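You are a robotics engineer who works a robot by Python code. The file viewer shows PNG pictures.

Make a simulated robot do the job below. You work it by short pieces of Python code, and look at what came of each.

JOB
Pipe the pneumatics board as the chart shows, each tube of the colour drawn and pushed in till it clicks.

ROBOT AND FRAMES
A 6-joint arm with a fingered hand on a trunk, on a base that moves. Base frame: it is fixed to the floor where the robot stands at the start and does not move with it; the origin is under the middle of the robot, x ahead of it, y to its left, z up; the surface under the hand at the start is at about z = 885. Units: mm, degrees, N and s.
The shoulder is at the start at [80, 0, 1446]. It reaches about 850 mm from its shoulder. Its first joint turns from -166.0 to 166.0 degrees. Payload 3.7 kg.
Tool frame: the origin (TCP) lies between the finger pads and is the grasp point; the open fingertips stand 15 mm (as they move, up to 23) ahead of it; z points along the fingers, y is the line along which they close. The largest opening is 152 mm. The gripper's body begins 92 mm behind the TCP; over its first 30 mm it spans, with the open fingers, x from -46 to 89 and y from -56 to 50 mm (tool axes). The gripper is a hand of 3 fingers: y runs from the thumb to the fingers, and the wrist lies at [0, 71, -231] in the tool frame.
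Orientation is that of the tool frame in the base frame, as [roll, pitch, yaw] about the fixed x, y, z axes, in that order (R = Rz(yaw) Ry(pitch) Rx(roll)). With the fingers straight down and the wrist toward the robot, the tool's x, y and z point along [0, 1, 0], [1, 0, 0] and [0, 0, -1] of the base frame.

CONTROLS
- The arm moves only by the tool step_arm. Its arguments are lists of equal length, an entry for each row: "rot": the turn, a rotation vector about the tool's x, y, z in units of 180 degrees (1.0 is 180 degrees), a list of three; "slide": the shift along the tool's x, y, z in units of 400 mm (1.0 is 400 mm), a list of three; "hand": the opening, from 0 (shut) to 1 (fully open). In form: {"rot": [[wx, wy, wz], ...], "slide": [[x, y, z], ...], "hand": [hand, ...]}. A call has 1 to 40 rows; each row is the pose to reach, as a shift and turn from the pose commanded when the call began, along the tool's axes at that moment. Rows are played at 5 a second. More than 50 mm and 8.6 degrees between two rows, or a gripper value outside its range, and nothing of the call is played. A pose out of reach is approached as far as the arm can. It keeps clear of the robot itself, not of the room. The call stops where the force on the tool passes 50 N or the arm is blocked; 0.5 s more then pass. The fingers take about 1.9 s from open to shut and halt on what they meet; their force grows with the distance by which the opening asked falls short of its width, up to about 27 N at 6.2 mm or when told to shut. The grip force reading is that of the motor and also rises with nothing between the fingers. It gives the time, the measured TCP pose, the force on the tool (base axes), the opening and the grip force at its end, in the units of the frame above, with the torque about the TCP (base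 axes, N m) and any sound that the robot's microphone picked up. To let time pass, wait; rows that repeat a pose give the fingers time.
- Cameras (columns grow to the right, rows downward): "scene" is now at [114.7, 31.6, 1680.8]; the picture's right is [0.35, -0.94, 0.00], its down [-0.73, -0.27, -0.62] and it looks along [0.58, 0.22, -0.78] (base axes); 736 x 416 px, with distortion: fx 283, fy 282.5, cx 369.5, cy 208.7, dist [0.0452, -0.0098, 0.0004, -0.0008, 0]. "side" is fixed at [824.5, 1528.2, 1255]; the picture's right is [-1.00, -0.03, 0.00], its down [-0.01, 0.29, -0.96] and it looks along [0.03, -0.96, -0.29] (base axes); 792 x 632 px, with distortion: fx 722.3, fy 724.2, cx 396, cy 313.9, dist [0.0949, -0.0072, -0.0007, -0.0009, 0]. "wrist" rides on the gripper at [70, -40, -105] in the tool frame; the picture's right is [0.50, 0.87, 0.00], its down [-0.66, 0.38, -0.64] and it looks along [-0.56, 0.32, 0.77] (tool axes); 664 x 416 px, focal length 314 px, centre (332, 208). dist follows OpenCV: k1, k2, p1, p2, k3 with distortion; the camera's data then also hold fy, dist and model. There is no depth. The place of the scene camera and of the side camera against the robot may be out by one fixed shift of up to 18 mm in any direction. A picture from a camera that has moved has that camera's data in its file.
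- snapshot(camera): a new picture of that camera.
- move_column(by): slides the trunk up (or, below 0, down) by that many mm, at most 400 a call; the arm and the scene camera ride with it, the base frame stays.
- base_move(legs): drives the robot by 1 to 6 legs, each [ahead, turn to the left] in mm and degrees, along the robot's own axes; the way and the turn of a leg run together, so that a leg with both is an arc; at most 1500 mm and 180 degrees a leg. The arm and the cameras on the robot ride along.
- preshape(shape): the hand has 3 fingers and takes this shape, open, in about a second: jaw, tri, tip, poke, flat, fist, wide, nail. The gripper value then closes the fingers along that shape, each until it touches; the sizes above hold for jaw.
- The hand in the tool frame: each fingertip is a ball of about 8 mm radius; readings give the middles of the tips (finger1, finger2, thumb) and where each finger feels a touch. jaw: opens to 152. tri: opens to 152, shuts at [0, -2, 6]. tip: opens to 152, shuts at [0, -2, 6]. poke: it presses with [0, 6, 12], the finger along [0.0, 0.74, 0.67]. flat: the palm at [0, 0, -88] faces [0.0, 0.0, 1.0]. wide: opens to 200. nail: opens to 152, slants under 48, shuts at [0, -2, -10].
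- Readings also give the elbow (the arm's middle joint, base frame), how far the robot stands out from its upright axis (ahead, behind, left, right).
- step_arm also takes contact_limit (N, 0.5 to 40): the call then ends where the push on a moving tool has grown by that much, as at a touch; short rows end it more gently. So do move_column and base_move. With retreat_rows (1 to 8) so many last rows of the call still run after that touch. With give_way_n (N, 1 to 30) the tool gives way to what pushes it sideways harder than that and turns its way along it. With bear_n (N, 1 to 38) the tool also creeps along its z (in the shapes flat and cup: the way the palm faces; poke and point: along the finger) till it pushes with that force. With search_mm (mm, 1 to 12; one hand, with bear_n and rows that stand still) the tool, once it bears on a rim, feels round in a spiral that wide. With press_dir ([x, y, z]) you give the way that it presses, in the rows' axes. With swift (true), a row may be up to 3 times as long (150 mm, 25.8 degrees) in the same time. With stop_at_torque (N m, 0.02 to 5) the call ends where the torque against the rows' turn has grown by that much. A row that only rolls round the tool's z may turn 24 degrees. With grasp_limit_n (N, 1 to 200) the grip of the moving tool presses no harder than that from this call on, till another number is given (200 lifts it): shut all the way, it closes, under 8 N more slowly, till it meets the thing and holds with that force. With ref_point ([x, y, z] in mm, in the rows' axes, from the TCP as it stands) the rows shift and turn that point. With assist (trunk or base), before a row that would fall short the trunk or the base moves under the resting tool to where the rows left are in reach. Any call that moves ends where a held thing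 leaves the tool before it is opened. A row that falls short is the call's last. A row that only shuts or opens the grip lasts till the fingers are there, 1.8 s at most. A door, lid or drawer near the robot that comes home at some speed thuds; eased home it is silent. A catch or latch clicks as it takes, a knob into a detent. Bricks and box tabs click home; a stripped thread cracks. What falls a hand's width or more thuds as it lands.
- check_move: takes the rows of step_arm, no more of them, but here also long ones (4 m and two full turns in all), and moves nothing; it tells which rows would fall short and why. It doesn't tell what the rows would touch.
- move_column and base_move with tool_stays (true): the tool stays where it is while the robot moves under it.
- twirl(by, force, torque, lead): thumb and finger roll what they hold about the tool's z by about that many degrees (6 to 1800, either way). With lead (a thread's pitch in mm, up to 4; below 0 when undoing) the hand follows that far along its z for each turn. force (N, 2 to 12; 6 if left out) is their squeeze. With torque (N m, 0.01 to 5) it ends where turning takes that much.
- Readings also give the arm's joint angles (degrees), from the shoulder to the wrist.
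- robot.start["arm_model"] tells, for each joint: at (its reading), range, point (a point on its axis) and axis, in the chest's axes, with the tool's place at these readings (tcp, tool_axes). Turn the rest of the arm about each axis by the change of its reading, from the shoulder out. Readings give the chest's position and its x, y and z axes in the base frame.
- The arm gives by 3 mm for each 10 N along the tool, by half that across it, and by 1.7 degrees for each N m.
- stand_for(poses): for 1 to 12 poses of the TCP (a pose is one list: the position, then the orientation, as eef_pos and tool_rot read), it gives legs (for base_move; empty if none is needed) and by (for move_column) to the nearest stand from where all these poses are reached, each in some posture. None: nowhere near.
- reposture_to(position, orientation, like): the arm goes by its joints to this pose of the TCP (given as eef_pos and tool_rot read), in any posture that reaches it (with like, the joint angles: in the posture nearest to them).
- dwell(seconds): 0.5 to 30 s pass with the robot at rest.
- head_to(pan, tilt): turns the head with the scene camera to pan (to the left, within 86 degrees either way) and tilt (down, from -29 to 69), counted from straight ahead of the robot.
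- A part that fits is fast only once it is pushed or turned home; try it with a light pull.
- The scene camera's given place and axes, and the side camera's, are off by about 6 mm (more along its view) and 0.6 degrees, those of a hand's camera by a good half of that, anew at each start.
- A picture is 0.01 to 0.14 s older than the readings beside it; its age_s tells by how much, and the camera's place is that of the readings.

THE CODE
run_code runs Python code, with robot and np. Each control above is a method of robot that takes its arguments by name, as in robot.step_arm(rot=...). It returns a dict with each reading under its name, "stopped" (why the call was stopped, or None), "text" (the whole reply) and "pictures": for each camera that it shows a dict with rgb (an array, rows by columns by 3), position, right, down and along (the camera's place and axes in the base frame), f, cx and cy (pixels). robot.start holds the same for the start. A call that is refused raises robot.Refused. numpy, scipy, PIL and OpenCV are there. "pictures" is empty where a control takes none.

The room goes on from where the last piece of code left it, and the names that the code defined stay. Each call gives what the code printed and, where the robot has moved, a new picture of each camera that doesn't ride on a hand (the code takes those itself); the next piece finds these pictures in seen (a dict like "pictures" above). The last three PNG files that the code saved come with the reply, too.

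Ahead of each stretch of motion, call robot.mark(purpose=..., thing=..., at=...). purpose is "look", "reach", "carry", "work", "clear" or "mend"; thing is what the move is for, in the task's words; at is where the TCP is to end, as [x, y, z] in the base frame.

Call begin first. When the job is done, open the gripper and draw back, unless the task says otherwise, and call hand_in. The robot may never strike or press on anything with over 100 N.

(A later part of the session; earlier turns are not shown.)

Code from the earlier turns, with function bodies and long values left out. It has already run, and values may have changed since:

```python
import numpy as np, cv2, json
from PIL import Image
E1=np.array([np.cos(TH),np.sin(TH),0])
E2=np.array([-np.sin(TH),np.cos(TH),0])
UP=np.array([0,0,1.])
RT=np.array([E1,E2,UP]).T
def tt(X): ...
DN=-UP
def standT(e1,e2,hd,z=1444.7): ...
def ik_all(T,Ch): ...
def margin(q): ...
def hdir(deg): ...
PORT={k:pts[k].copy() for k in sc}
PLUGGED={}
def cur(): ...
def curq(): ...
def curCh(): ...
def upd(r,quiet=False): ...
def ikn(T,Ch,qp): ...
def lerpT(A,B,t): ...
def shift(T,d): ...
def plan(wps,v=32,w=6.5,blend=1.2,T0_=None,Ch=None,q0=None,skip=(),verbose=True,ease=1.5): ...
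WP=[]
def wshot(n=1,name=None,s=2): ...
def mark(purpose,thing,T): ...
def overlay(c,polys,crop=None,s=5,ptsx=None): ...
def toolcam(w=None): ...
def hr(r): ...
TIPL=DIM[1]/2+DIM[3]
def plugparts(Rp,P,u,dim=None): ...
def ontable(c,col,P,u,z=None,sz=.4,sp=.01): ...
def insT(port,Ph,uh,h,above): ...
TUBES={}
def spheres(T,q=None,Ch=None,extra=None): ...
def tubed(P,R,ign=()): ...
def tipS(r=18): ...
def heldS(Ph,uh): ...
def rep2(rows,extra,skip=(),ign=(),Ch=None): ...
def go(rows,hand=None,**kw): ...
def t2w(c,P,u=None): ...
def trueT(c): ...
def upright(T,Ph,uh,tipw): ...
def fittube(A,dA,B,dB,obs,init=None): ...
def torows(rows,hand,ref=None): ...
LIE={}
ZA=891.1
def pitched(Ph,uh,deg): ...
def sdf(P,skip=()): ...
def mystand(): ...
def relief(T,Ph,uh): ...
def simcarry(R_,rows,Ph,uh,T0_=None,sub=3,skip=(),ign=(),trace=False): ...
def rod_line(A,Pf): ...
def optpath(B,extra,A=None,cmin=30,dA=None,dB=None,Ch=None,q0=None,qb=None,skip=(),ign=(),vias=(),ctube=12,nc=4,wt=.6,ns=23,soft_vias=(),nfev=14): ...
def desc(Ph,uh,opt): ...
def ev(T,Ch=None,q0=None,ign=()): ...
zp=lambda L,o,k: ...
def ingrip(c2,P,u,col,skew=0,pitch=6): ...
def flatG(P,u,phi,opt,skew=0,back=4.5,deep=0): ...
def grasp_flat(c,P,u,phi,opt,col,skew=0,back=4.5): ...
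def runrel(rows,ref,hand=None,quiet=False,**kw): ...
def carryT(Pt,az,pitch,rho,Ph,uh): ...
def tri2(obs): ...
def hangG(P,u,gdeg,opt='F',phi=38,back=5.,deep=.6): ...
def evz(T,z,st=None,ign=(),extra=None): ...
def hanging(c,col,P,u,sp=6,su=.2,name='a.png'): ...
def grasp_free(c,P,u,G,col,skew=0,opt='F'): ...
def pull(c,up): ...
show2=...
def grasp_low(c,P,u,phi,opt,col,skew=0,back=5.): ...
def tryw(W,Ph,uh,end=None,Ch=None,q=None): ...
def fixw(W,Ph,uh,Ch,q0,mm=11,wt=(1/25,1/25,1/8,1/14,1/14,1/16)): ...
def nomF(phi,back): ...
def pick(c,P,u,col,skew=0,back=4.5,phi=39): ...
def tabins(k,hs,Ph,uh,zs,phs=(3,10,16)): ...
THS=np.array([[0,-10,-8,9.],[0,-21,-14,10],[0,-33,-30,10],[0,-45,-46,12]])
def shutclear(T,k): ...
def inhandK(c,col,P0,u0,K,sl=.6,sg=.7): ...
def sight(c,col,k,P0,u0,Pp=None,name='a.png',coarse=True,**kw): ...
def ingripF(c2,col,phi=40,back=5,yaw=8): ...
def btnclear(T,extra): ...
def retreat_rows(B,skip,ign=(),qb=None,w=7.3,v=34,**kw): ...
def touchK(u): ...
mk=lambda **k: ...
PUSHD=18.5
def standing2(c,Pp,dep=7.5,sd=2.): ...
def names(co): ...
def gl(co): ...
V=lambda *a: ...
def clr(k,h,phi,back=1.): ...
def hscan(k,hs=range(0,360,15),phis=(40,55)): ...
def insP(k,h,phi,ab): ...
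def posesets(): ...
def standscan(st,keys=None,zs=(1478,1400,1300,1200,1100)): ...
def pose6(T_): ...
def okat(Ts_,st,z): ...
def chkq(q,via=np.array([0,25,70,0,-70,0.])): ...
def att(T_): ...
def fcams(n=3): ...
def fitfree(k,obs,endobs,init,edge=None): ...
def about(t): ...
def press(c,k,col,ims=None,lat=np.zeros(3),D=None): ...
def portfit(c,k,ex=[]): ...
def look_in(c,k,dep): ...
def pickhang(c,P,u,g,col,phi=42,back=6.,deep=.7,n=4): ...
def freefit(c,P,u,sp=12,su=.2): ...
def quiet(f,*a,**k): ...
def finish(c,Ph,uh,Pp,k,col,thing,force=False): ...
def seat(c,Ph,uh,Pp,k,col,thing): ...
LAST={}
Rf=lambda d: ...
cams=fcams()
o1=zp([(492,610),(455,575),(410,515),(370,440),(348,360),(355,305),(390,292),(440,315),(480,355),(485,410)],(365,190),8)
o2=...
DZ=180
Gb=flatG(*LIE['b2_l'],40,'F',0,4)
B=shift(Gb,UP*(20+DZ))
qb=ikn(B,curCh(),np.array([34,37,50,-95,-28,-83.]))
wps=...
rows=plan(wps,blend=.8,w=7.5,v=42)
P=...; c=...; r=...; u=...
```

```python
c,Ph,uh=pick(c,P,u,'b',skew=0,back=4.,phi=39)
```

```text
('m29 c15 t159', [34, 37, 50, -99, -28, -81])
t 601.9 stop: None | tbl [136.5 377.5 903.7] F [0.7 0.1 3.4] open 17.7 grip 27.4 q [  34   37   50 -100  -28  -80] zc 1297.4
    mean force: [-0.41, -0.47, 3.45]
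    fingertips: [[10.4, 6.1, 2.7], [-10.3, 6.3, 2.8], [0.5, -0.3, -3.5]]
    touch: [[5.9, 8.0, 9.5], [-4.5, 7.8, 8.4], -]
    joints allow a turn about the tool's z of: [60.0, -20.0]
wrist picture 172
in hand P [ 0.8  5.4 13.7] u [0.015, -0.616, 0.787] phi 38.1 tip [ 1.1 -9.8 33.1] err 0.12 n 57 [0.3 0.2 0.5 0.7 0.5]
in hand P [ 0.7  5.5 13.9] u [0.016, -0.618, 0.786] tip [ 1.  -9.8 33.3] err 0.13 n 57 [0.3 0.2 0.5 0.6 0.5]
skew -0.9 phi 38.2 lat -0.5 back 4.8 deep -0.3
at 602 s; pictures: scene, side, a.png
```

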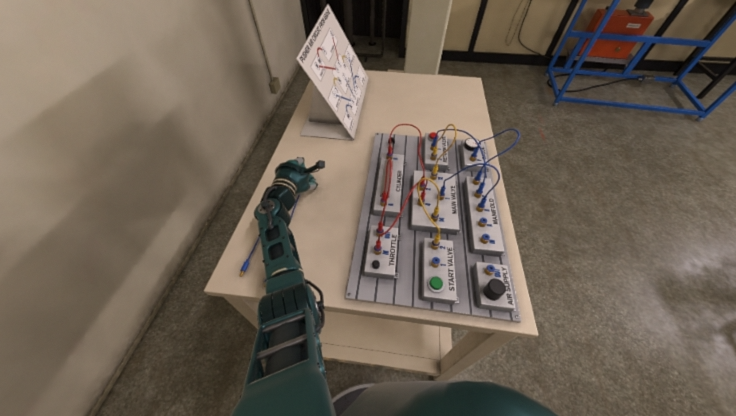

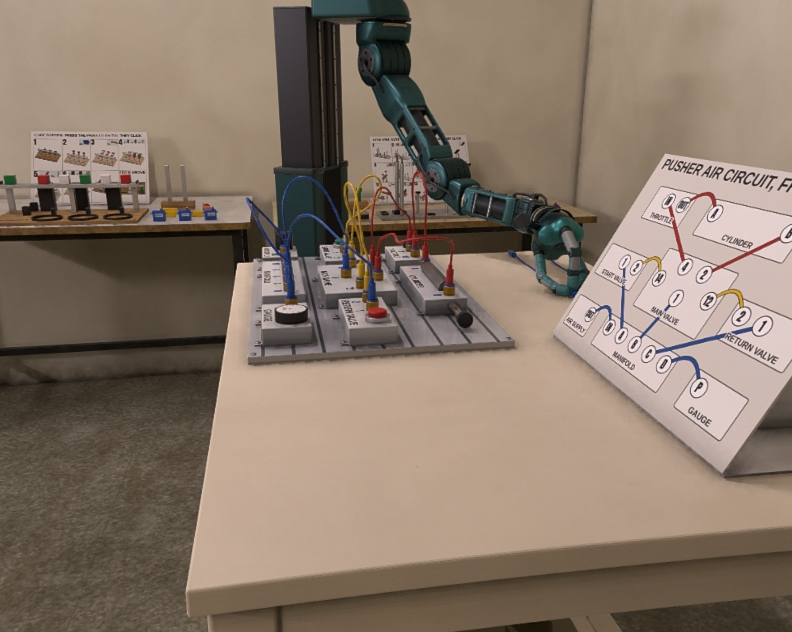

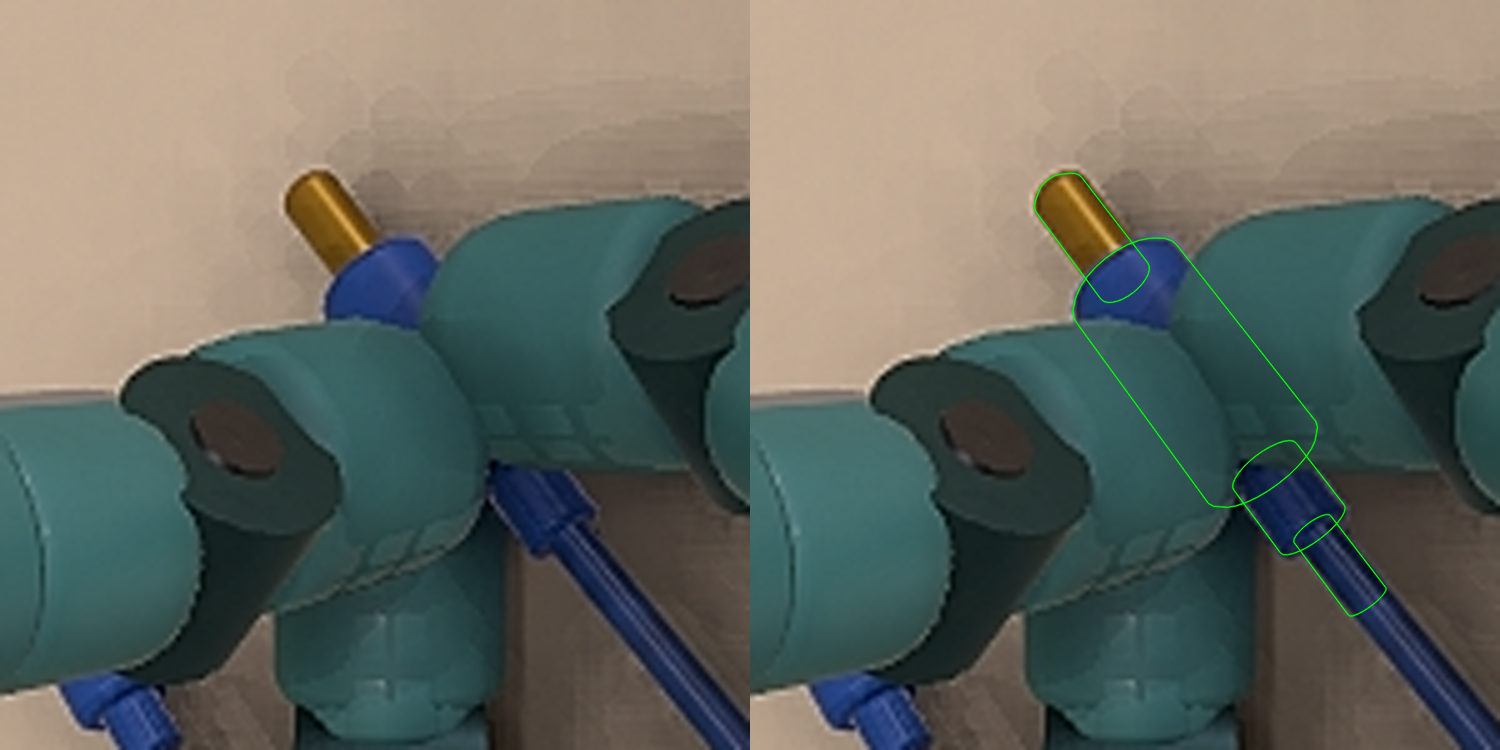

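```python
DZ=180; ChL=shift(curCh(),UP*DZ); TL=shift(cur(),UP*DZ)
Ph1,uh1=pitched(Ph,uh,5)
tabins('S1',(135,140,145),Ph,uh,(1477,),phs=(1,6,12))
B=insT(PORT['S1'],Ph1,uh1,141,11)
W=[((160,280,1170),275,2,-35),((230,130,1245),298,8,-75),((335,5,1228),312,18,-90),((430,-20,1130),290,36,-92),((487,35,1050),262,62,-95),((513,93,1006),245,82,-100)]
W=fixw(W,Ph1,uh1,ChL,curq(),mm=9,wt=(1/6,1/6,1/6,1/14,1/14,1/16))
Ts_=tryw(W,Ph1,uh1,end=B,Ch=ChL)
rowsL=plan([(T_,'J') for T_ in Ts_]+[B],T0_=TL,Ch=ChL,v=36,w=7,skip=('S1',)); rep2(rowsL,heldS(Ph1,uh1),('S1',))
Rr=rod_line(relief(cur(),Ph,uh)[0],V(138,48,ZA))
Rr=simcarry(Rr,[shift(cur(),UP*DZ*t) for t in np.linspace(0,1,9)[1:]]+rowsL,Ph1,uh1,skip=('S1',)); print([tt(x).round().astype(int).tolist() for x in Rr.X[::3]],tt(Rr.X[-1]))
print([tt(X_[-1]).round().astype(int).tolist() for X_ in Rr.tr[8::2]]); print(min(btnclear(T_,heldS(Ph1,uh1)) for T_ in rowsL))
```

```text
S1 135 ['c14(10) t30', 'c10(10) t32', 'c6(10) t34'] [(1477, 7)]
S1 140 ['c14(10) t27', 'c10(10) t29', 'c6(10) t31'] [(1477, 8)]
S1 145 ['c14(10) t25', 'c10(10) t26', 'c6(10) t28'] [(1477, 9)]
((160.0, 280.0, 1170.0), 275.0, 2.0, -35.0) ([43, 17, 107, -18, -39, -131], 40)
((230.0, 130.0, 1245.0), 298.0, 8.0, -75.0) ([76, 7, 129, 49, -67, -138], 18)
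((335.0, 5.0, 1228.0), 312.0, 18.0, -90.0) ([106, 6, 127, 77, -101, -138], 14)
((430.0, -20.0, 1130.0), 290.0, 36.0, -92.0) ([124, 0, 125, 58, -106, -145], 9)
((487.0, 35.0, 1050.0), 262.0, 62.0, -95.0) ([112, 2, 119, 22, -100, -121], 15)
((513.0, 93.0, 1006.0), 245.0, 82.0, -100.0) ([102, 12, 102, 5, -105, -94], 10)
end ([100, 18, 88, 3, -105, -89], 10)
rows 36 min margin 10@22 min clear 29@35 max dq 14 max step [35.8  7. ] end q [ 100   18   88    3 -105  -89]
 path [[138, 377, 1085], [177, 315, 1146], [218, 227, 1193], [283, 97, 1239], [395, 4, 1186], [466, 7, 1098], [511, 57, 1035], [531, 105, 985]]
 clear [166, 168, 177, 193, 207, 217, 232, 237, 228, 217, 209, 206, 210, 215, 213, 205, 203, 209, 215, 201, 186, 175, 166, 161, 154, 137, 121, 106, 88, 75, 64, 53, 43, 36, 30, 28]
 tubes [186, 175, 156, 138, 127, 124, 127, 122, 105, 90, 82, 83, 92, 106, 115, 125, 143, 156, 169, 180, 176, 169, 164, 153, 139, 127, 117, 113, 111, 106, 91, 76, 59, 42, 33, 32]
[[520, 113, 997], [511, 97, 1020], [497, 70, 1015], [488, 48, 994], [483, 31, 967], [480, 18, 938], [478, 7, 908], [477, -2, 877], [476, -8, 845], [476, -12, 813], [475, -16, 772]] [475.  -17.3 759.2]
[[138, 86, 888], [138, 89, 887], [138, 90, 887], [138, 90, 887], [138, 90, 888], [162, 108, 888], [243, 104, 905], [280, 53, 927], [334, 4, 924], [384, -47, 919], [422, -75, 886], [452, -98, 849], [466, -97, 829], [472, -80, 809], [475, -62, 788], [478, -35, 775], [476, -8, 762], [475, -16, 760]]
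30.950073349397925
at 602 s; pictures: none, as the robot has not moved
```

```python
mark('carry','blue tube, to start valve 1',B)
r=upd(robot.move_column(by=float(round(1477-curCh()[2,3],1))))
if r['gripper_force']>20 and 'touch' in r and r['touch'][0] is not None:
    c=wshot(1); Ph,uh=ingripF(c,'b',42,4.8)
    Ph1,uh1=pitched(Ph,uh,4); B=insT(PORT['S1'],Ph1,uh1,142,11); Ts_=[carryT(*w,Ph1,uh1) for w in W]
    rows=plan([(T_,'J') for T_ in Ts_]+[B],v=36,w=7,skip=('S1',)); cm=rep2(rows,heldS(Ph1,uh1),('S1',))
    if cm>15 and 35<np.degrees(np.arccos(uh[2]))<52:
        r=go(rows,0); c=wshot(3,'b.png'); Ph,uh,Pp=sight(c,'b','S1',Ph1,uh1)
```

```text
t 604.6 stop: None | tbl [ 138.2  378.5 1079.8] F [ 0.4  0.4 -0.4] open 17.6 grip 27.3 q [ 34  37  50 -99 -28 -81] zc 1473.3
    fingertips: [[10.4, 6.1, 2.7], [-10.3, 6.3, 2.8], [0.5, -0.3, -3.5]]
    touch: [[5.8, 7.5, 10.9], [-4.1, 8.1, 8.9], -]
wrist picture 173
in hand P [ 0.9  5.3 13.3] u [0.029, -0.654, 0.756] phi 40.9 tip [  1.7 -10.8  31.9] err 0.13 n 56 [0.3 0.2 0.5 0.7 0.6]
in hand P [ 0.9  5.3 13.4] u [0.029, -0.654, 0.756] tip [  1.6 -10.8  32. ] err 0.14 n 57 [0.3 0.2 0.5 0.7 0.5]
skew -1.7 phi 40.8 lat -0.7 back 4.5 deep -0.1
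rows 36 min margin 9@22 min clear 26@35 max dq 14 max step [35.9  7. ] end q [ 101   18   87    5 -104  -91]
 path [[140, 378, 1081], [180, 321, 1141], [212, 231, 1192], [278, 101, 1240], [392, 5, 1188], [466, 8, 1099], [510, 56, 1035], [531, 106, 984]]
 clear [165, 167, 176, 190, 203, 213, 229, 239, 232, 223, 214, 209, 211, 216, 215, 207, 203, 206, 213, 200, 185, 173, 163, 157, 151, 138, 122, 106, 89, 76, 65, 54, 44, 35, 27, 26]
 tubes [184, 173, 154, 137, 126, 123, 128, 127, 112, 96, 86, 84, 90, 102, 112, 120, 135, 151, 164, 175, 175, 168, 164, 154, 140, 127, 118, 113, 111, 107, 92, 77, 60, 42, 32, 31]
t 613.9 stop: None | tbl [529.9 104.3 985.2] F [ 0.6 -0.7  0.4] open 17.4 grip 27.8 q [ 101   18   88    5 -104  -91] zc 1473.2
    fingertips: [[10.1, 5.7, 3.1], [-10.3, 6.3, 2.8], [0.5, -0.3, -3.5]]
    touch: [[4.8, 7.3, 7.1], [-5.3, 7.1, 8.3], -]
    joints allow a turn about the tool's z of: [20.0, -80.0]
wrist picture 174
in hand P [-0.4  3.4 13.2] u [-0.016, -0.839, 0.545] phi 57.0 tip [ -0.8 -17.2  26.6] err 0.15 n 51 [0.3 0.2 0.6 1.1 0.9]
in hand P [ 0.1  3.2 12.4] u [-0.019, -0.836, 0.548] tip [ -0.4 -17.4  25.9] err 0.12 n 49 [0.3 0.2 0.5 1.2 1. ]
skew 1.1 phi 56.8 lat -0.3 back 5.5 deep 0.7
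port [520.1 113.2 943.5] map [520.3 112.7 942.7] err 0.14 n 136 | tip-port [ 6.8 -5.3 12.3] tilt [11.2 -4.8]
at 614 s; pictures: scene, side, b.png, a.png
```

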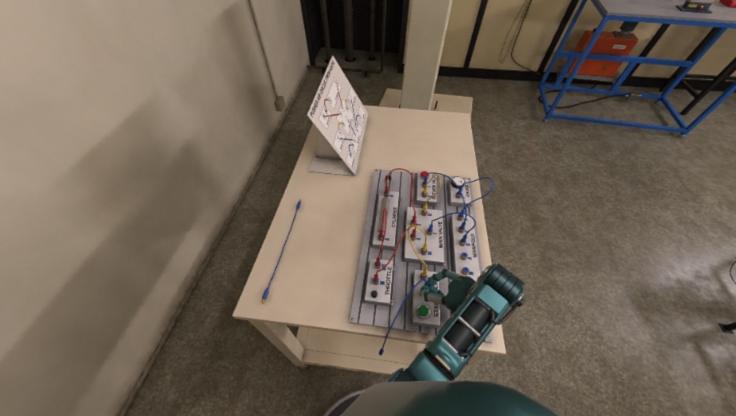

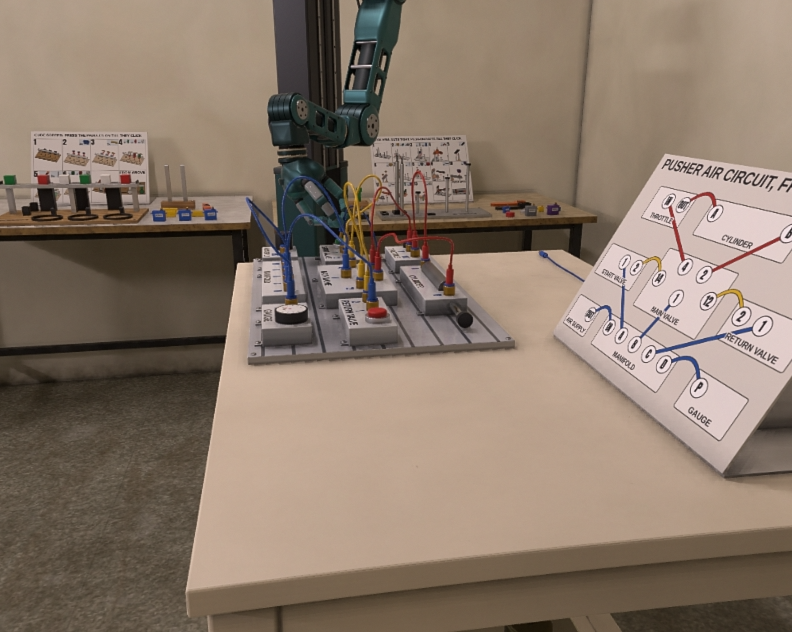

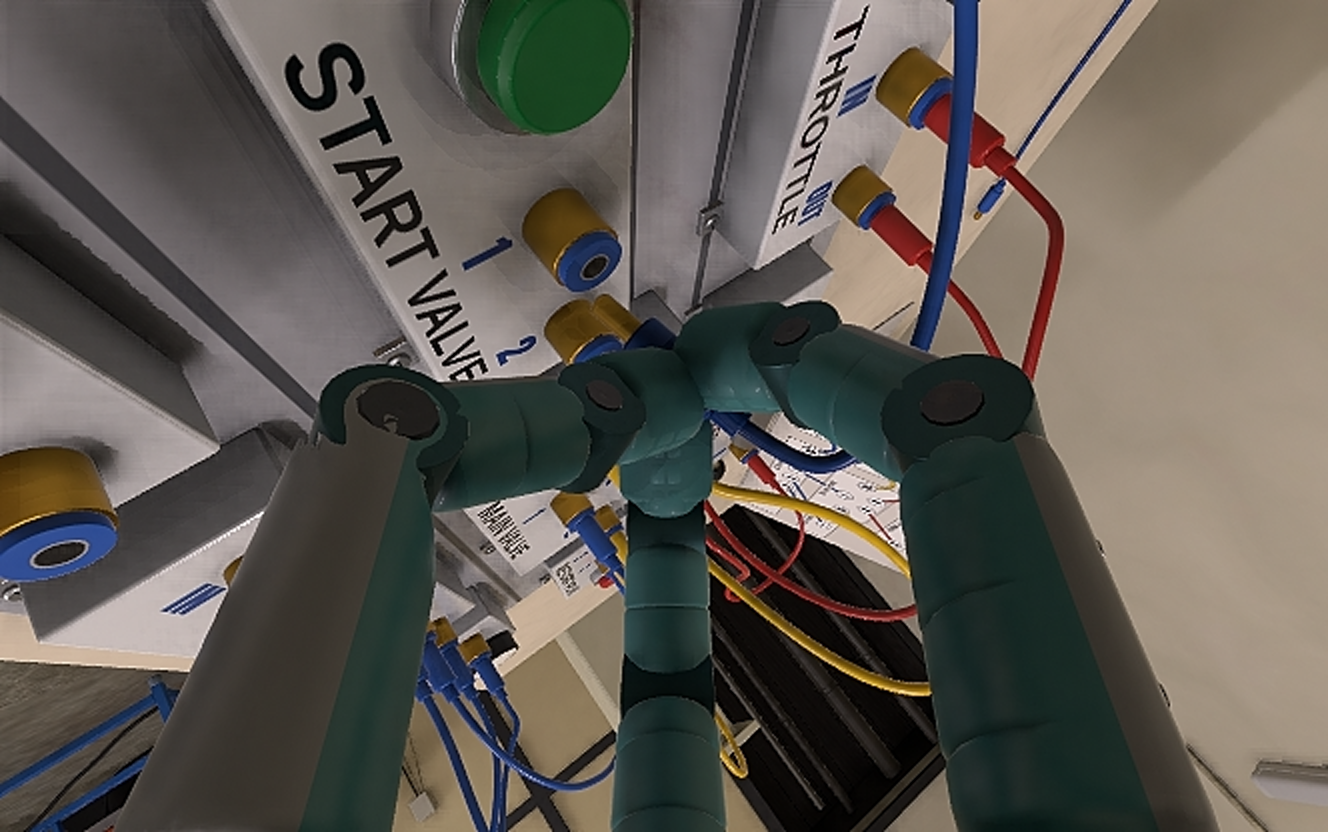

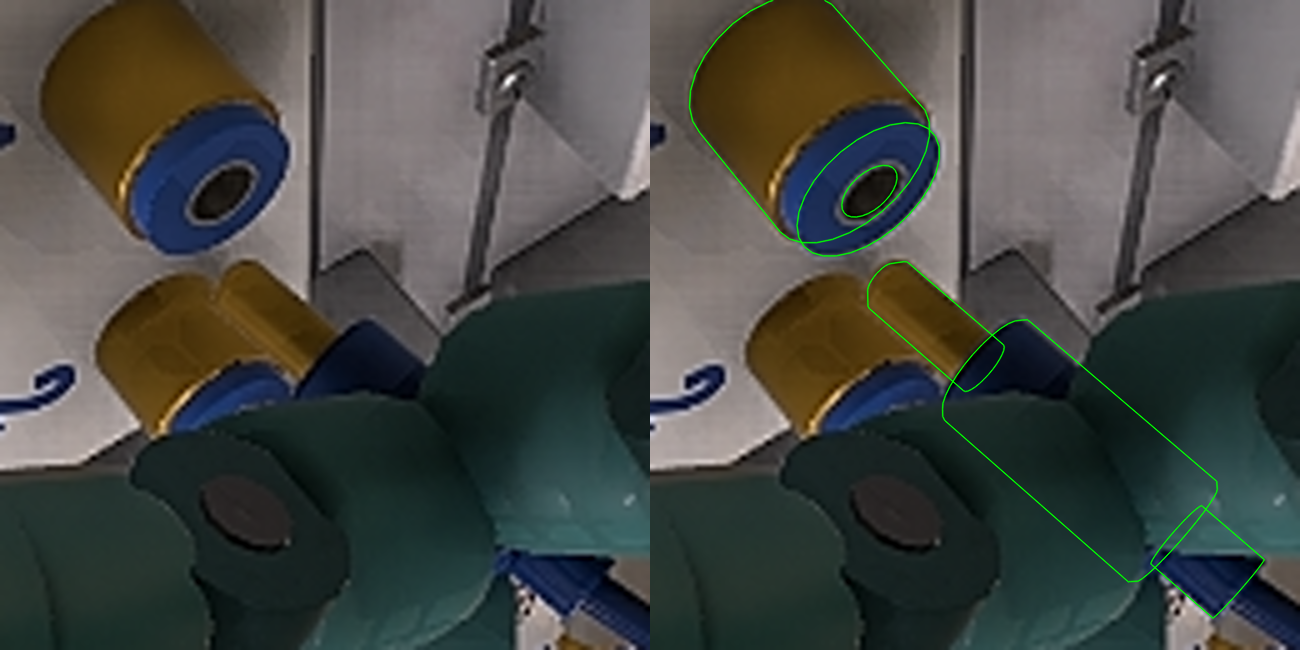

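```python
import inspect,time
print(THS, TIPL, PUSHD)
for ph in (0,-6,4):
  for h in (115,125,130,135,140,145,150):
    P2,u2=pitched(Ph,uh,ph) if ph else (Ph,uh)
    T=insT(Pp,P2,u2,h,-15)
    print(ph,h,shutclear(T,'S1'),'btn %.0f'%btnclear(T,THS), ev(T))
c=wshot(3); Image.fromarray(c['rgb']).resize((1328,832)).save('a.png')
```

```text
[[  0. -10.  -8.   9.]
 [  0. -21. -14.  10.]
 [  0. -33. -30.  10.]
 [  0. -45. -46.  12.]] 24.65 18.5
0 115 shut c-3(47) thumb [10.0, 0.0, -3.0, 6.0] t45 btn -4 ('m21 c3 t45', [105, 5, 94, 16, -93, -65])
0 125 shut c5(46) thumb [13.0, 5.0, 6.0, 8.0] t41 btn 3 ('m20 c3 t40', [106, 10, 87, 17, -95, -76])
0 130 shut c8(46) thumb [15.0, 8.0, 10.0, 8.0] t38 btn 7 ('m19 c3 t38', [107, 13, 84, 17, -95, -82])
0 135 shut c8(48) thumb [16.0, 11.0, 11.0, 8.0] t36 btn 10 ('m19 c4 t35', [107, 15, 80, 17, -96, -87])
0 140 shut c10(48) thumb [18.0, 13.0, 11.0, 10.0] t33 btn 14 ('m19 c6 t33', [107, 18, 76, 17, -96, -92])
0 145 shut c3(14) thumb [20.0, 13.0, 11.0, 12.0] t31 btn 17 ('m19 c3 t30', [106, 21, 72, 17, -96, -97])
0 150 shut c-1(14) thumb [20.0, 13.0, 11.0, 14.0] t28 btn 20 ('m19 c-1 t27', [106, 24, 67, 16, -95, -102])
-6 115 shut c2(47) thumb [12.0, 2.0, 2.0, 9.0] t44 btn -4 ('m16 c10 t43', [102, 7, 95, 10, -98, -62])
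-6 125 shut c7(46) thumb [14.0, 7.0, 8.0, 16.0] t39 btn 3 ('m16 c11 t38', [103, 11, 90, 11, -99, -73])
-6 130 shut c9(46) thumb [16.0, 9.0, 12.0, 16.0] t37 btn 7 ('m16 c11 t36', [103, 13, 87, 11, -99, -78])
-6 135 shut c12(46) thumb [18.0, 12.0, 16.0, 16.0] t34 btn 10 ('m16 c12 t34', [104, 15, 83, 11, -99, -84])
-6 140 shut c15(46) thumb [19.0, 15.0, 17.0, 17.0] t31 btn 14 ('m16 c14 t31', [104, 18, 80, 11, -99, -89])
-6 145 shut c11(13) thumb [21.0, 16.0, 17.0, 19.0] t29 btn 18 ('m16 c11 t28', [104, 20, 76, 11, -98, -94])
-6 150 shut c7(13) thumb [22.0, 16.0, 17.0, 21.0] t26 btn 21 ('m17 c7 t26', [103, 22, 73, 11, -98, -99])
4 115 shut c-4(47) thumb [10.0, -0.0, -4.0, 3.0] t47 btn -4 ('m25 c-2 t46', [107, 5, 92, 20, -90, -68])
4 125 shut c3(48) thumb [13.0, 5.0, 5.0, 3.0] t42 btn 3 ('m22 c-2 t41', [108, 10, 85, 21, -92, -79])
4 130 shut c3(48) thumb [14.0, 8.0, 8.0, 3.0] t40 btn 7 ('m21 c-2 t39', [108, 13, 81, 21, -93, -84])
4 135 shut c3(48) thumb [16.0, 10.0, 8.0, 3.0] t37 btn 10 ('m21 c-1 t36', [108, 15, 77, 21, -94, -89])
4 140 shut c3(31) thumb [18.0, 10.0, 8.0, 5.0] t34 btn 13 ('m20 c1 t34', [108, 18, 73, 21, -94, -94])
4 145 shut c0(14) thumb [18.0, 10.0, 8.0, 7.0] t32 btn 17 ('m20 c0 t31', [108, 21, 68, 20, -94, -99])
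4 150 shut c-7(14) thumb [18.0, 10.0, 8.0, 9.0] t29 btn 20 ('m21 c-6 t28', [107, 25, 63, 20, -94, -104])
wrist picture 175
at 614 s; pictures: a.png
```

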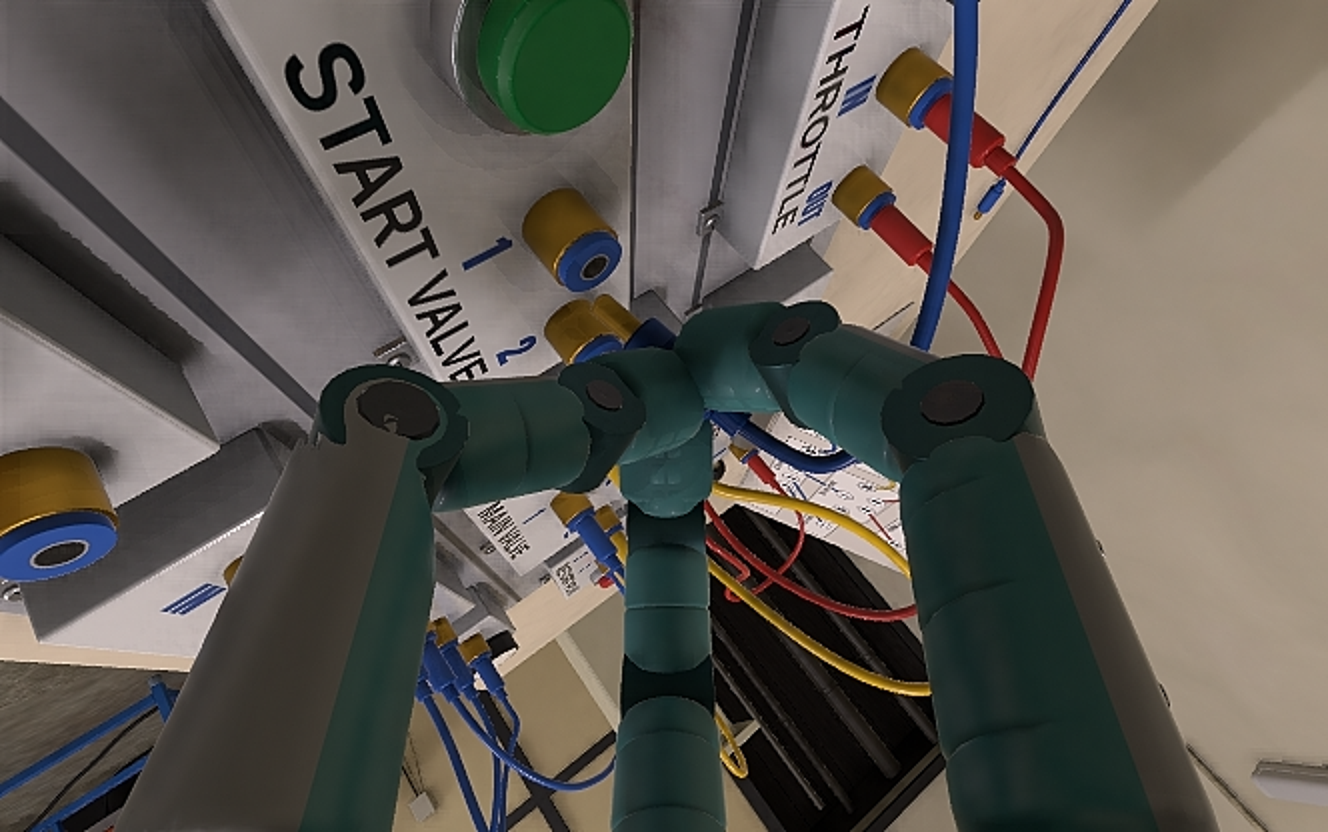

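```python
c=wshot(3); Tc=trueT(c); B=insT(Pp,Ph,uh,138,4.5)
mark('carry','blue tube, first plug into start valve port 1',B[:3,3])
r=runrel([lerpT(Tc,B,t) for t in (.2,.55,.85,1)],Tc,0)
c=wshot(3); Ph,uh,Pp=sight(c,'b','S1',Ph,uh,Pp=None,coarse=False)
desc(Ph,uh,'F')
```

```text
wrist picture 176
t 615.0 stop: None | tbl [528.4 106.2 974.9] F [-0.1  0.7  0.9] open 17.4 grip 26.9 q [ 106   17   82   17 -100  -88] zc 1473.2
    fingertips: [[10.1, 5.7, 3.1], [-10.3, 6.3, 2.8], [0.5, -0.3, -3.5]]
    touch: [[4.5, 6.9, 7.1], [-5.6, 7.0, 7.6], -]
    joints allow a turn about the tool's z of: [30.0, -80.0]
wrist picture 177
in hand P [ 0.1  3.1 12.3] u [-0.026, -0.827, 0.562] tip [ -0.6 -17.3  26.2] err 0.14 n 57 [0.3 0.2 0.5 1.  0.8]
skew 1.5 phi 55.8 lat -0.2 back 5.6 deep 0.9
port [519.9 112.3 942.3] map [520.3 112.7 942.7] err 0.20 n 130 | tip-port [-1.   1.6  3.1] tilt [-0.6  0.8]
skew 1.5 phi 55.8 lat -0.2 back 5.6 deep 0.9
at 615 s; pictures: scene, side, a.png
```

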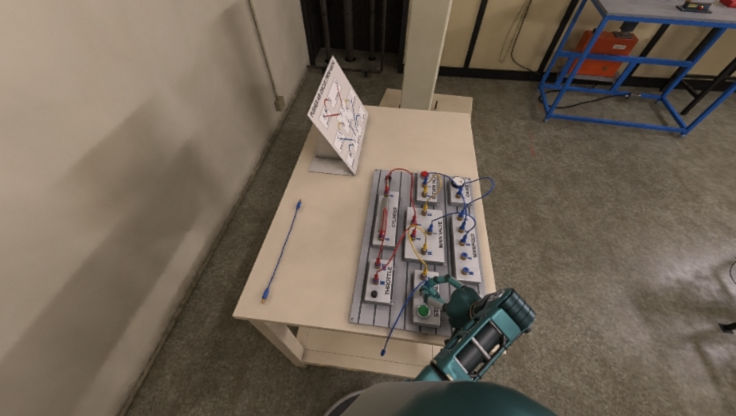

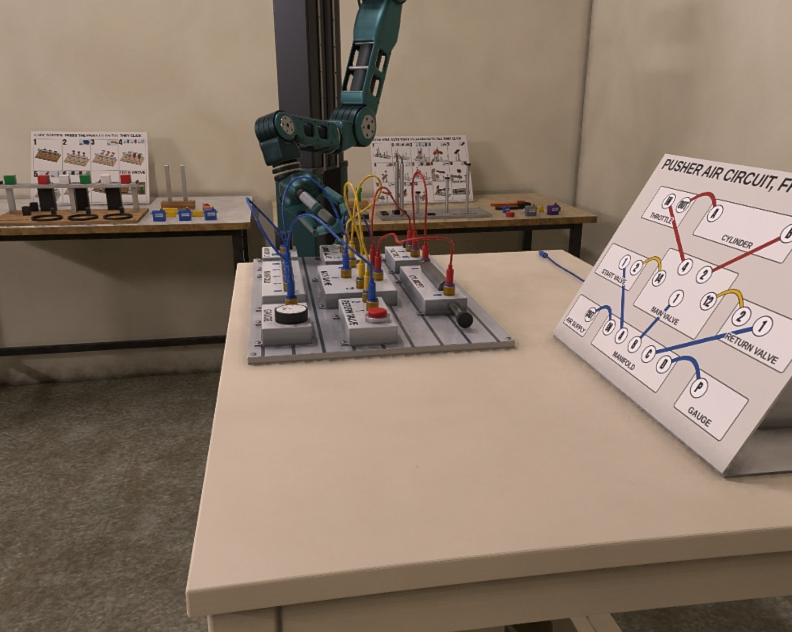

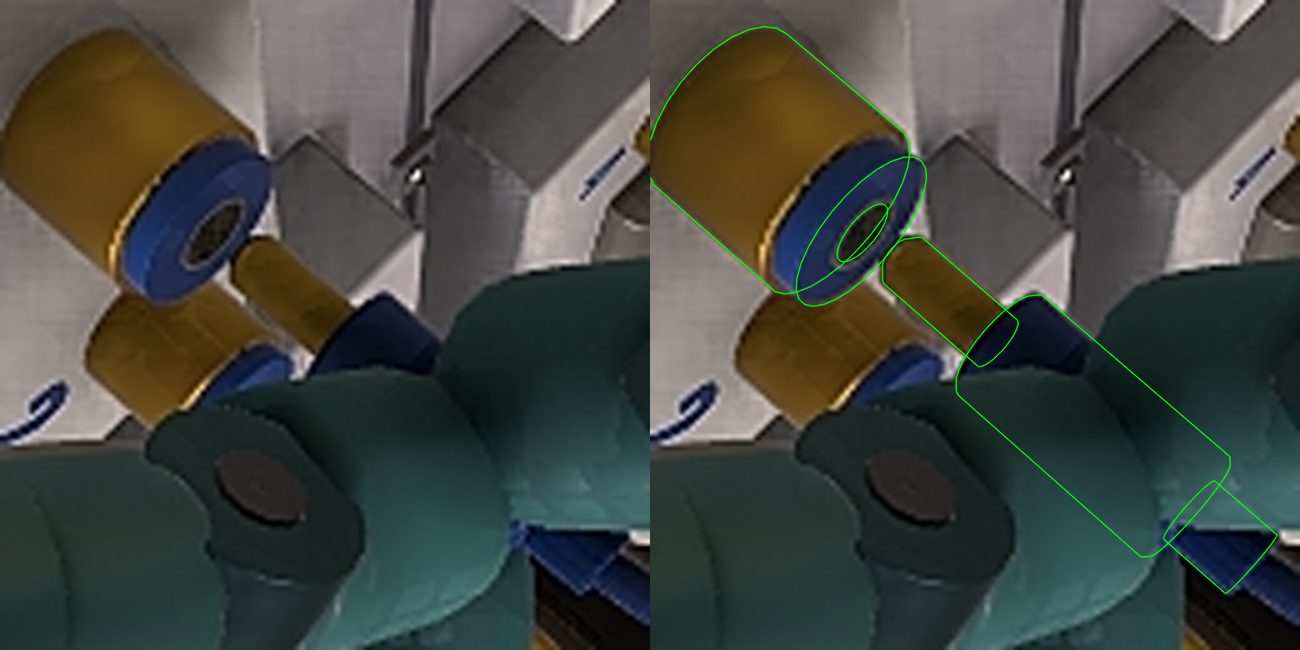

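```python
T=upright(trueT(c),Ph,uh,Pp+DN*15); print(shutclear(T,'S1'),btnclear(T,THS))
c,Ph,uh,Pp,ok=finish(c,Ph,uh,Pp,'S1','b','blue tube, first plug into start valve port 1')
```

```text
shut c9(48) thumb [16.0, 12.0, 11.0, 9.0] t34 11.241223790406067
t 617.4 stop: stopped in row 9: the force on the tool changed by as much as was asked; the commanded pose now lies on the row's line, as far along as the tool got | tbl [529.4 105.6 965.2] F [-1.5  0.4  0.4] open 17.1 grip 27.0 q [106  17  80  16 -98 -89] zc 1473.1
    fingertips: [[10.1, 5.7, 3.1], [-10.3, 6.3, 2.8], [0.5, -0.3, -3.5]]
    touch: [[5.0, 6.8, 6.7], [-5.0, 7.2, 8.4], -]
    joints allow a turn about the tool's z of: [40.0, -80.0]
    stopped in row 9: the force on the tool changed by as much as was asked; the commanded pose now lies on the row's line, as far along as the tool got
wrist picture 178
stem depth about 6.7
wrist picture 179
port [520.5 113.2 943.1] err 0.23 n 117
standing plug [520.8 111.3 960.9] tilt [-0.6  5.6] depth 6.7 err 0.30 n 40
skew 5.0 phi 51.8 lat -1.2 back 4.8 deep 2.5
pinch - port [-0.3 -0.6 22.6]
CHECK before push
seated False
at 617 s; pictures: scene, side, b.png
```

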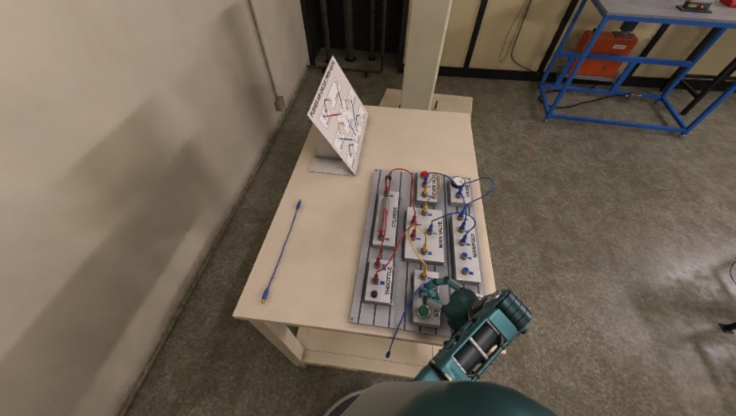

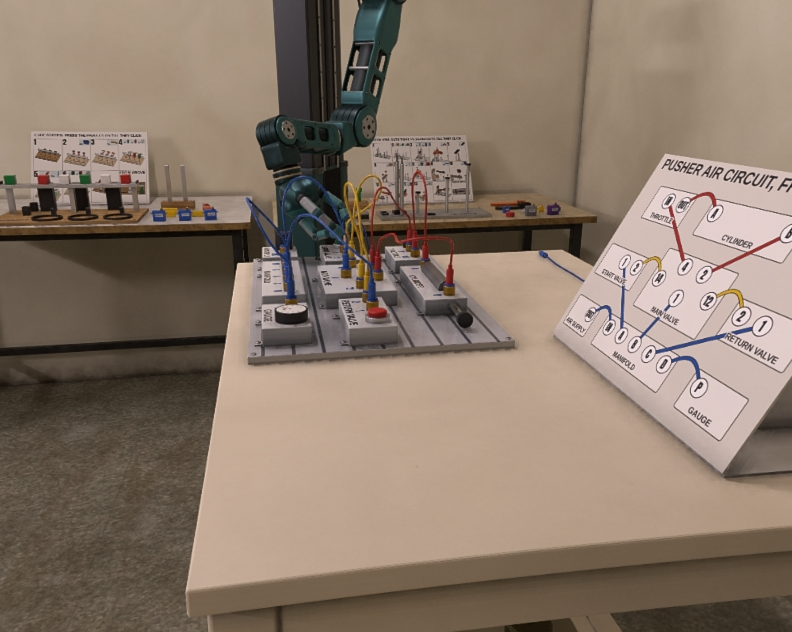

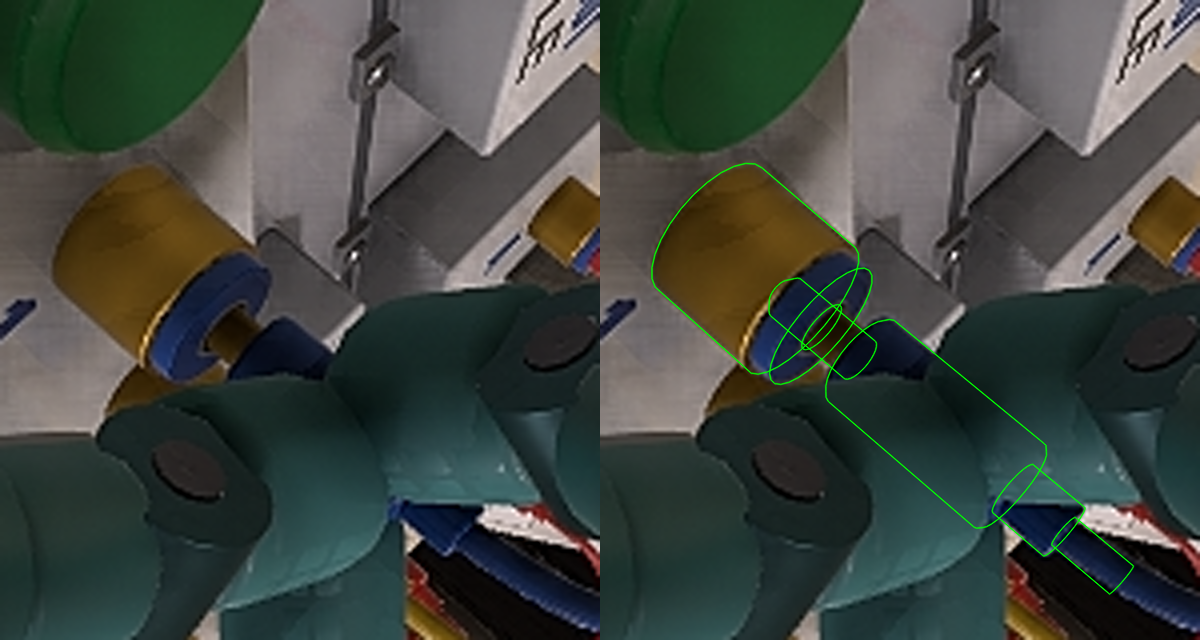

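```python
K=touchK(uh); P2,u2=inhandK(c,'b',Ph,uh,K) ; desc(P2,u2,'F')
tip,uw=t2w(c,P2+u2*TIPL,u2); print((tip-LAST['Pq'])@RT, np.degrees(uw@RT)[:2]); print((t2w(c,P2)-LAST['Pq'])@RT)
```

```text
in hand P [-0.5  3.2 13.1] u [-0.111, -0.753, 0.649] tip [ -3.2 -15.4  29.1] err 0.21 n 35 [0.4 0.2 0.6 1.2 1.1]
skew 6.4 phi 49.2 lat -0.3 back 5.9 deep 0.9
skew 6.4 phi 49.2 lat -0.3 back 5.9 deep 0.9
[-1.   3.8 -7.5] [-1.4  8.3]
[-0.4  0.2 16.9]
at 617 s; pictures: none, as the robot has not moved
```

```python
print(type(WP),len(WP)); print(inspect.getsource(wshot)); 
ca=WP[177] if len(WP)>177 else None
ex=plugparts(toolcam(),Ph,uh); cr=(285,140,395,240)
Image.fromarray(np.concatenate([np.concatenate([overlay(ca,[],cr,6),overlay(c,[],cr,6)],1),np.concatenate([overlay(ca,ex,cr,6),overlay(c,ex,cr,6)],1)],0)).save('a.png')
```

```text
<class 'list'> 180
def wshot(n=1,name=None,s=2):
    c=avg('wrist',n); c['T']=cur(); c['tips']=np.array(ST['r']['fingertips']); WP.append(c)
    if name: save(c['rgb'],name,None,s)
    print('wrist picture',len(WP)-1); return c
at 617 s; pictures: a.png
```

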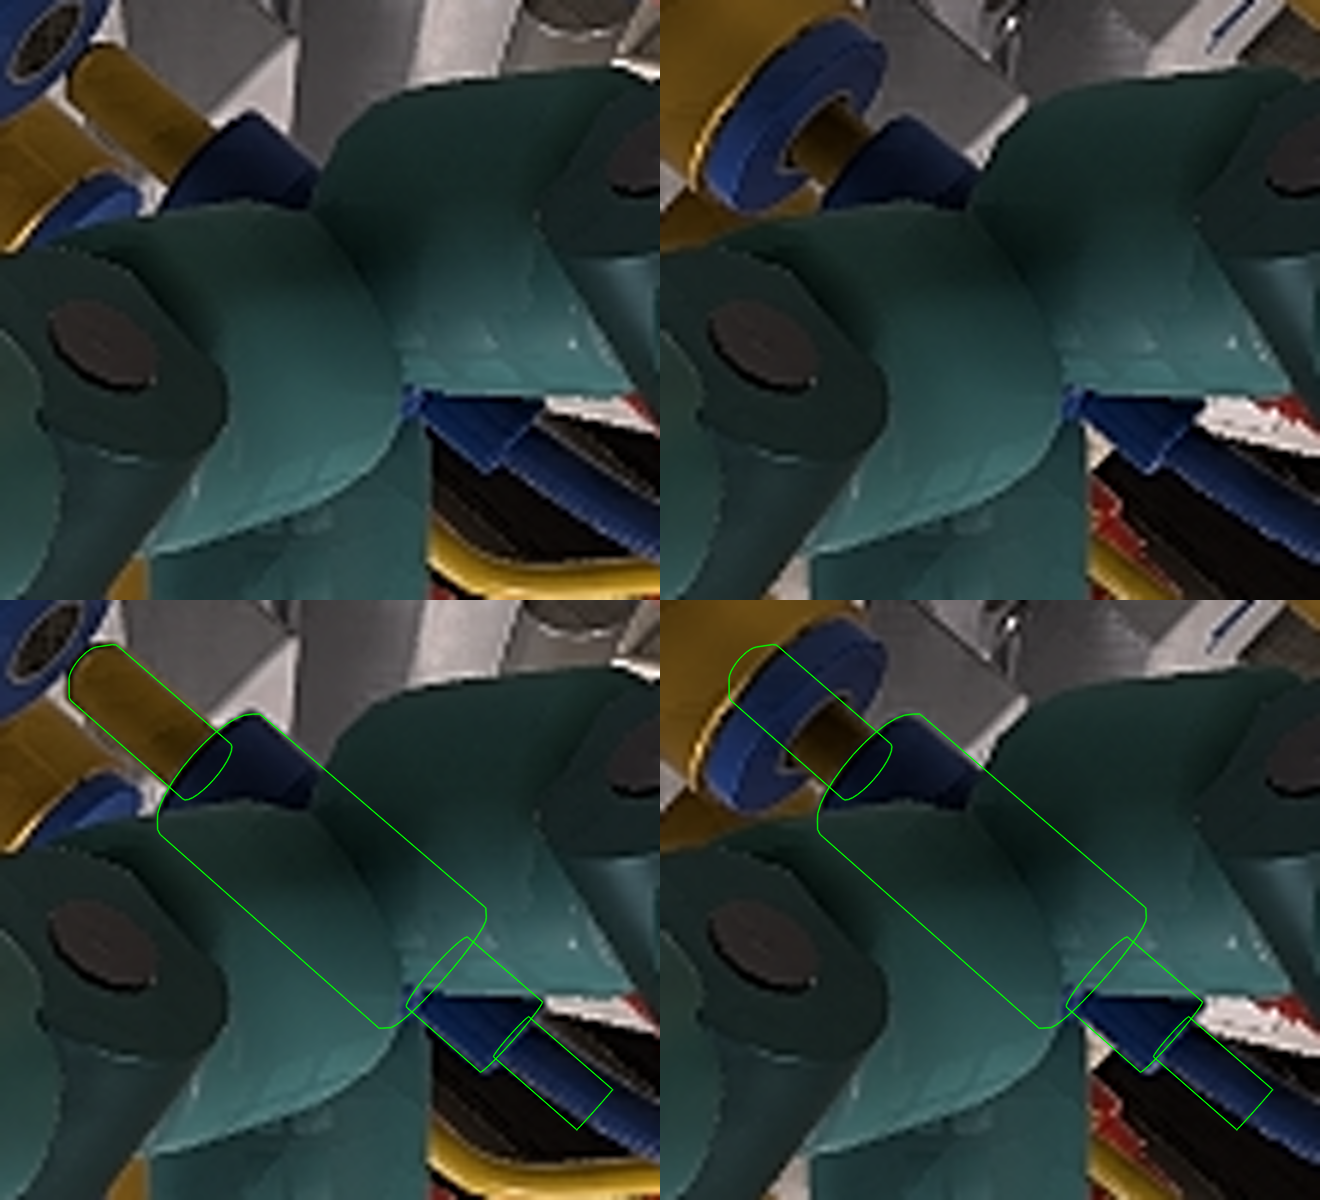

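```python
c,ok=press(c,'S1','b',lat=0.2*E1+0.5*E2,D=PUSHD); print(ok)
```

```text
t 618.4 stop: None | tbl [529.1 104.7 953.4] F [-2. -1. 18.] open 17.3 grip 26.7 q [106  17  77  17 -94 -90] zc 1473.4
    fingertips: [[10.1, 5.7, 3.1], [-10.3, 6.3, 2.8], [0.5, -0.3, -3.5]]
    touch: [[5.8, 6.9, 8.2], [-5.2, 7.5, 7.8], -]
    joints allow a turn about the tool's z of: [80.0, -70.0]
    heard: snap
wrist picture 180
moved [  0.1   0.5 -11.2]
t 619.4 stop: None | tbl [528.1 105.5 956. ] F [ 0.2 -0.6 -2.2] open 17.1 grip 27.4 q [106  17  78  16 -96 -89] zc 1473.1
    fingertips: [[10.1, 5.7, 3.1], [-10.3, 6.3, 2.8], [0.5, -0.3, -3.5]]
    touch: [[5.1, 6.8, 7.0], [-5.2, 7.3, 8.0], -]
    joints allow a turn about the tool's z of: [50.0, -80.0]
wrist picture 181
moved [-0.  -0.6  1.6]
True
at 619 s; pictures: scene, side, b.png
```

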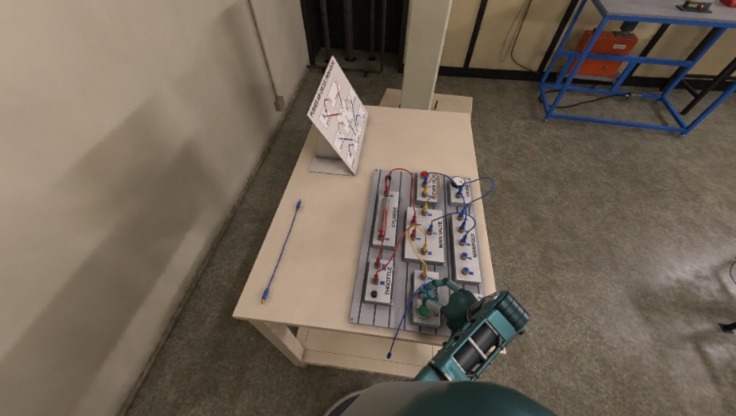

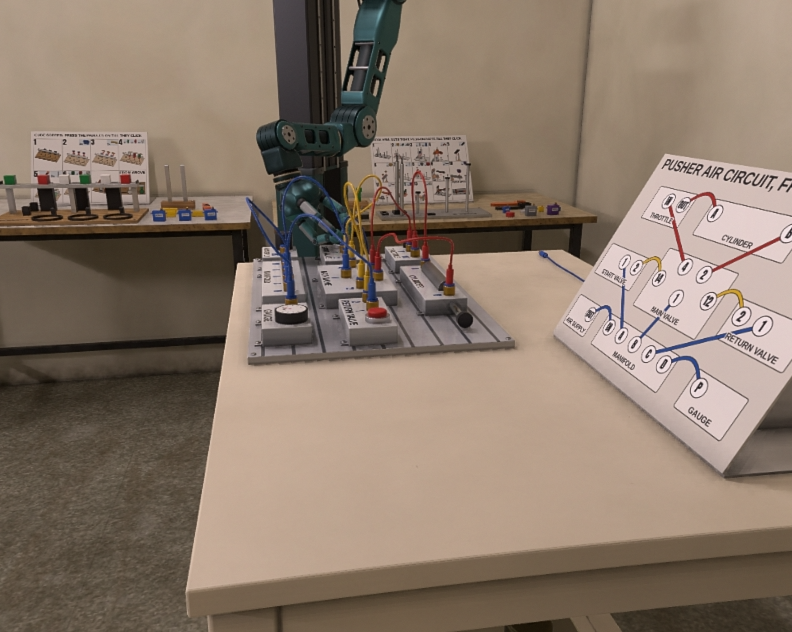

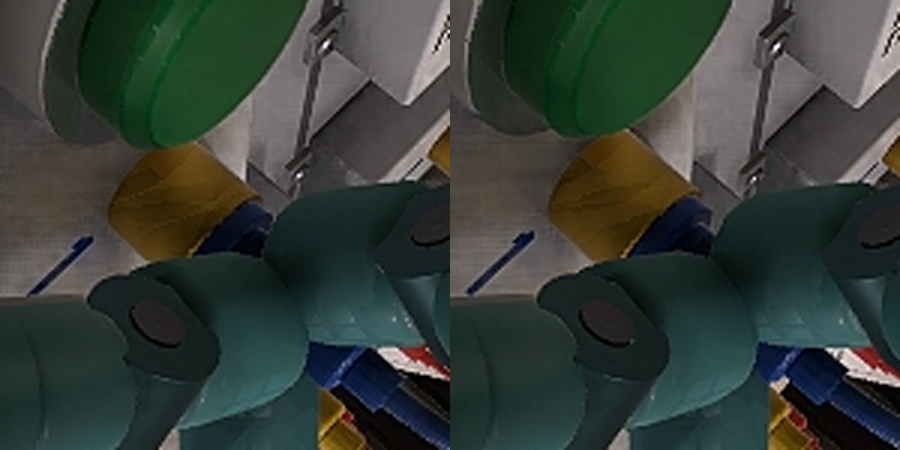

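```python
Tc=trueT(c); r=runrel([shift(Tc,UP*2),shift(Tc,UP*3)],Tc,0); c2=wshot(2); print((trueT(c2)[:3,3]-Tc[:3,3])@RT); c=c2
Image.fromarray(overlay(c,[],(250,90,400,240),4)).save('b.png')
```

```text
t 619.9 stop: None | tbl [528.1 104.1 958.6] F [ 1.  -1.2 -3.2] open 17.1 grip 26.6 q [106  17  79  16 -97 -89] zc 1473.3
    fingertips: [[10.1, 5.7, 3.1], [-10.3, 6.3, 2.8], [0.5, -0.3, -3.5]]
    touch: [[5.7, 6.5, 7.4], [-4.9, 7.6, 8.3], -]
    joints allow a turn about the tool's z of: [40.0, -80.0]
wrist picture 182
[-0.6  1.2  1.4]
at 620 s; pictures: scene, side, b.png
```

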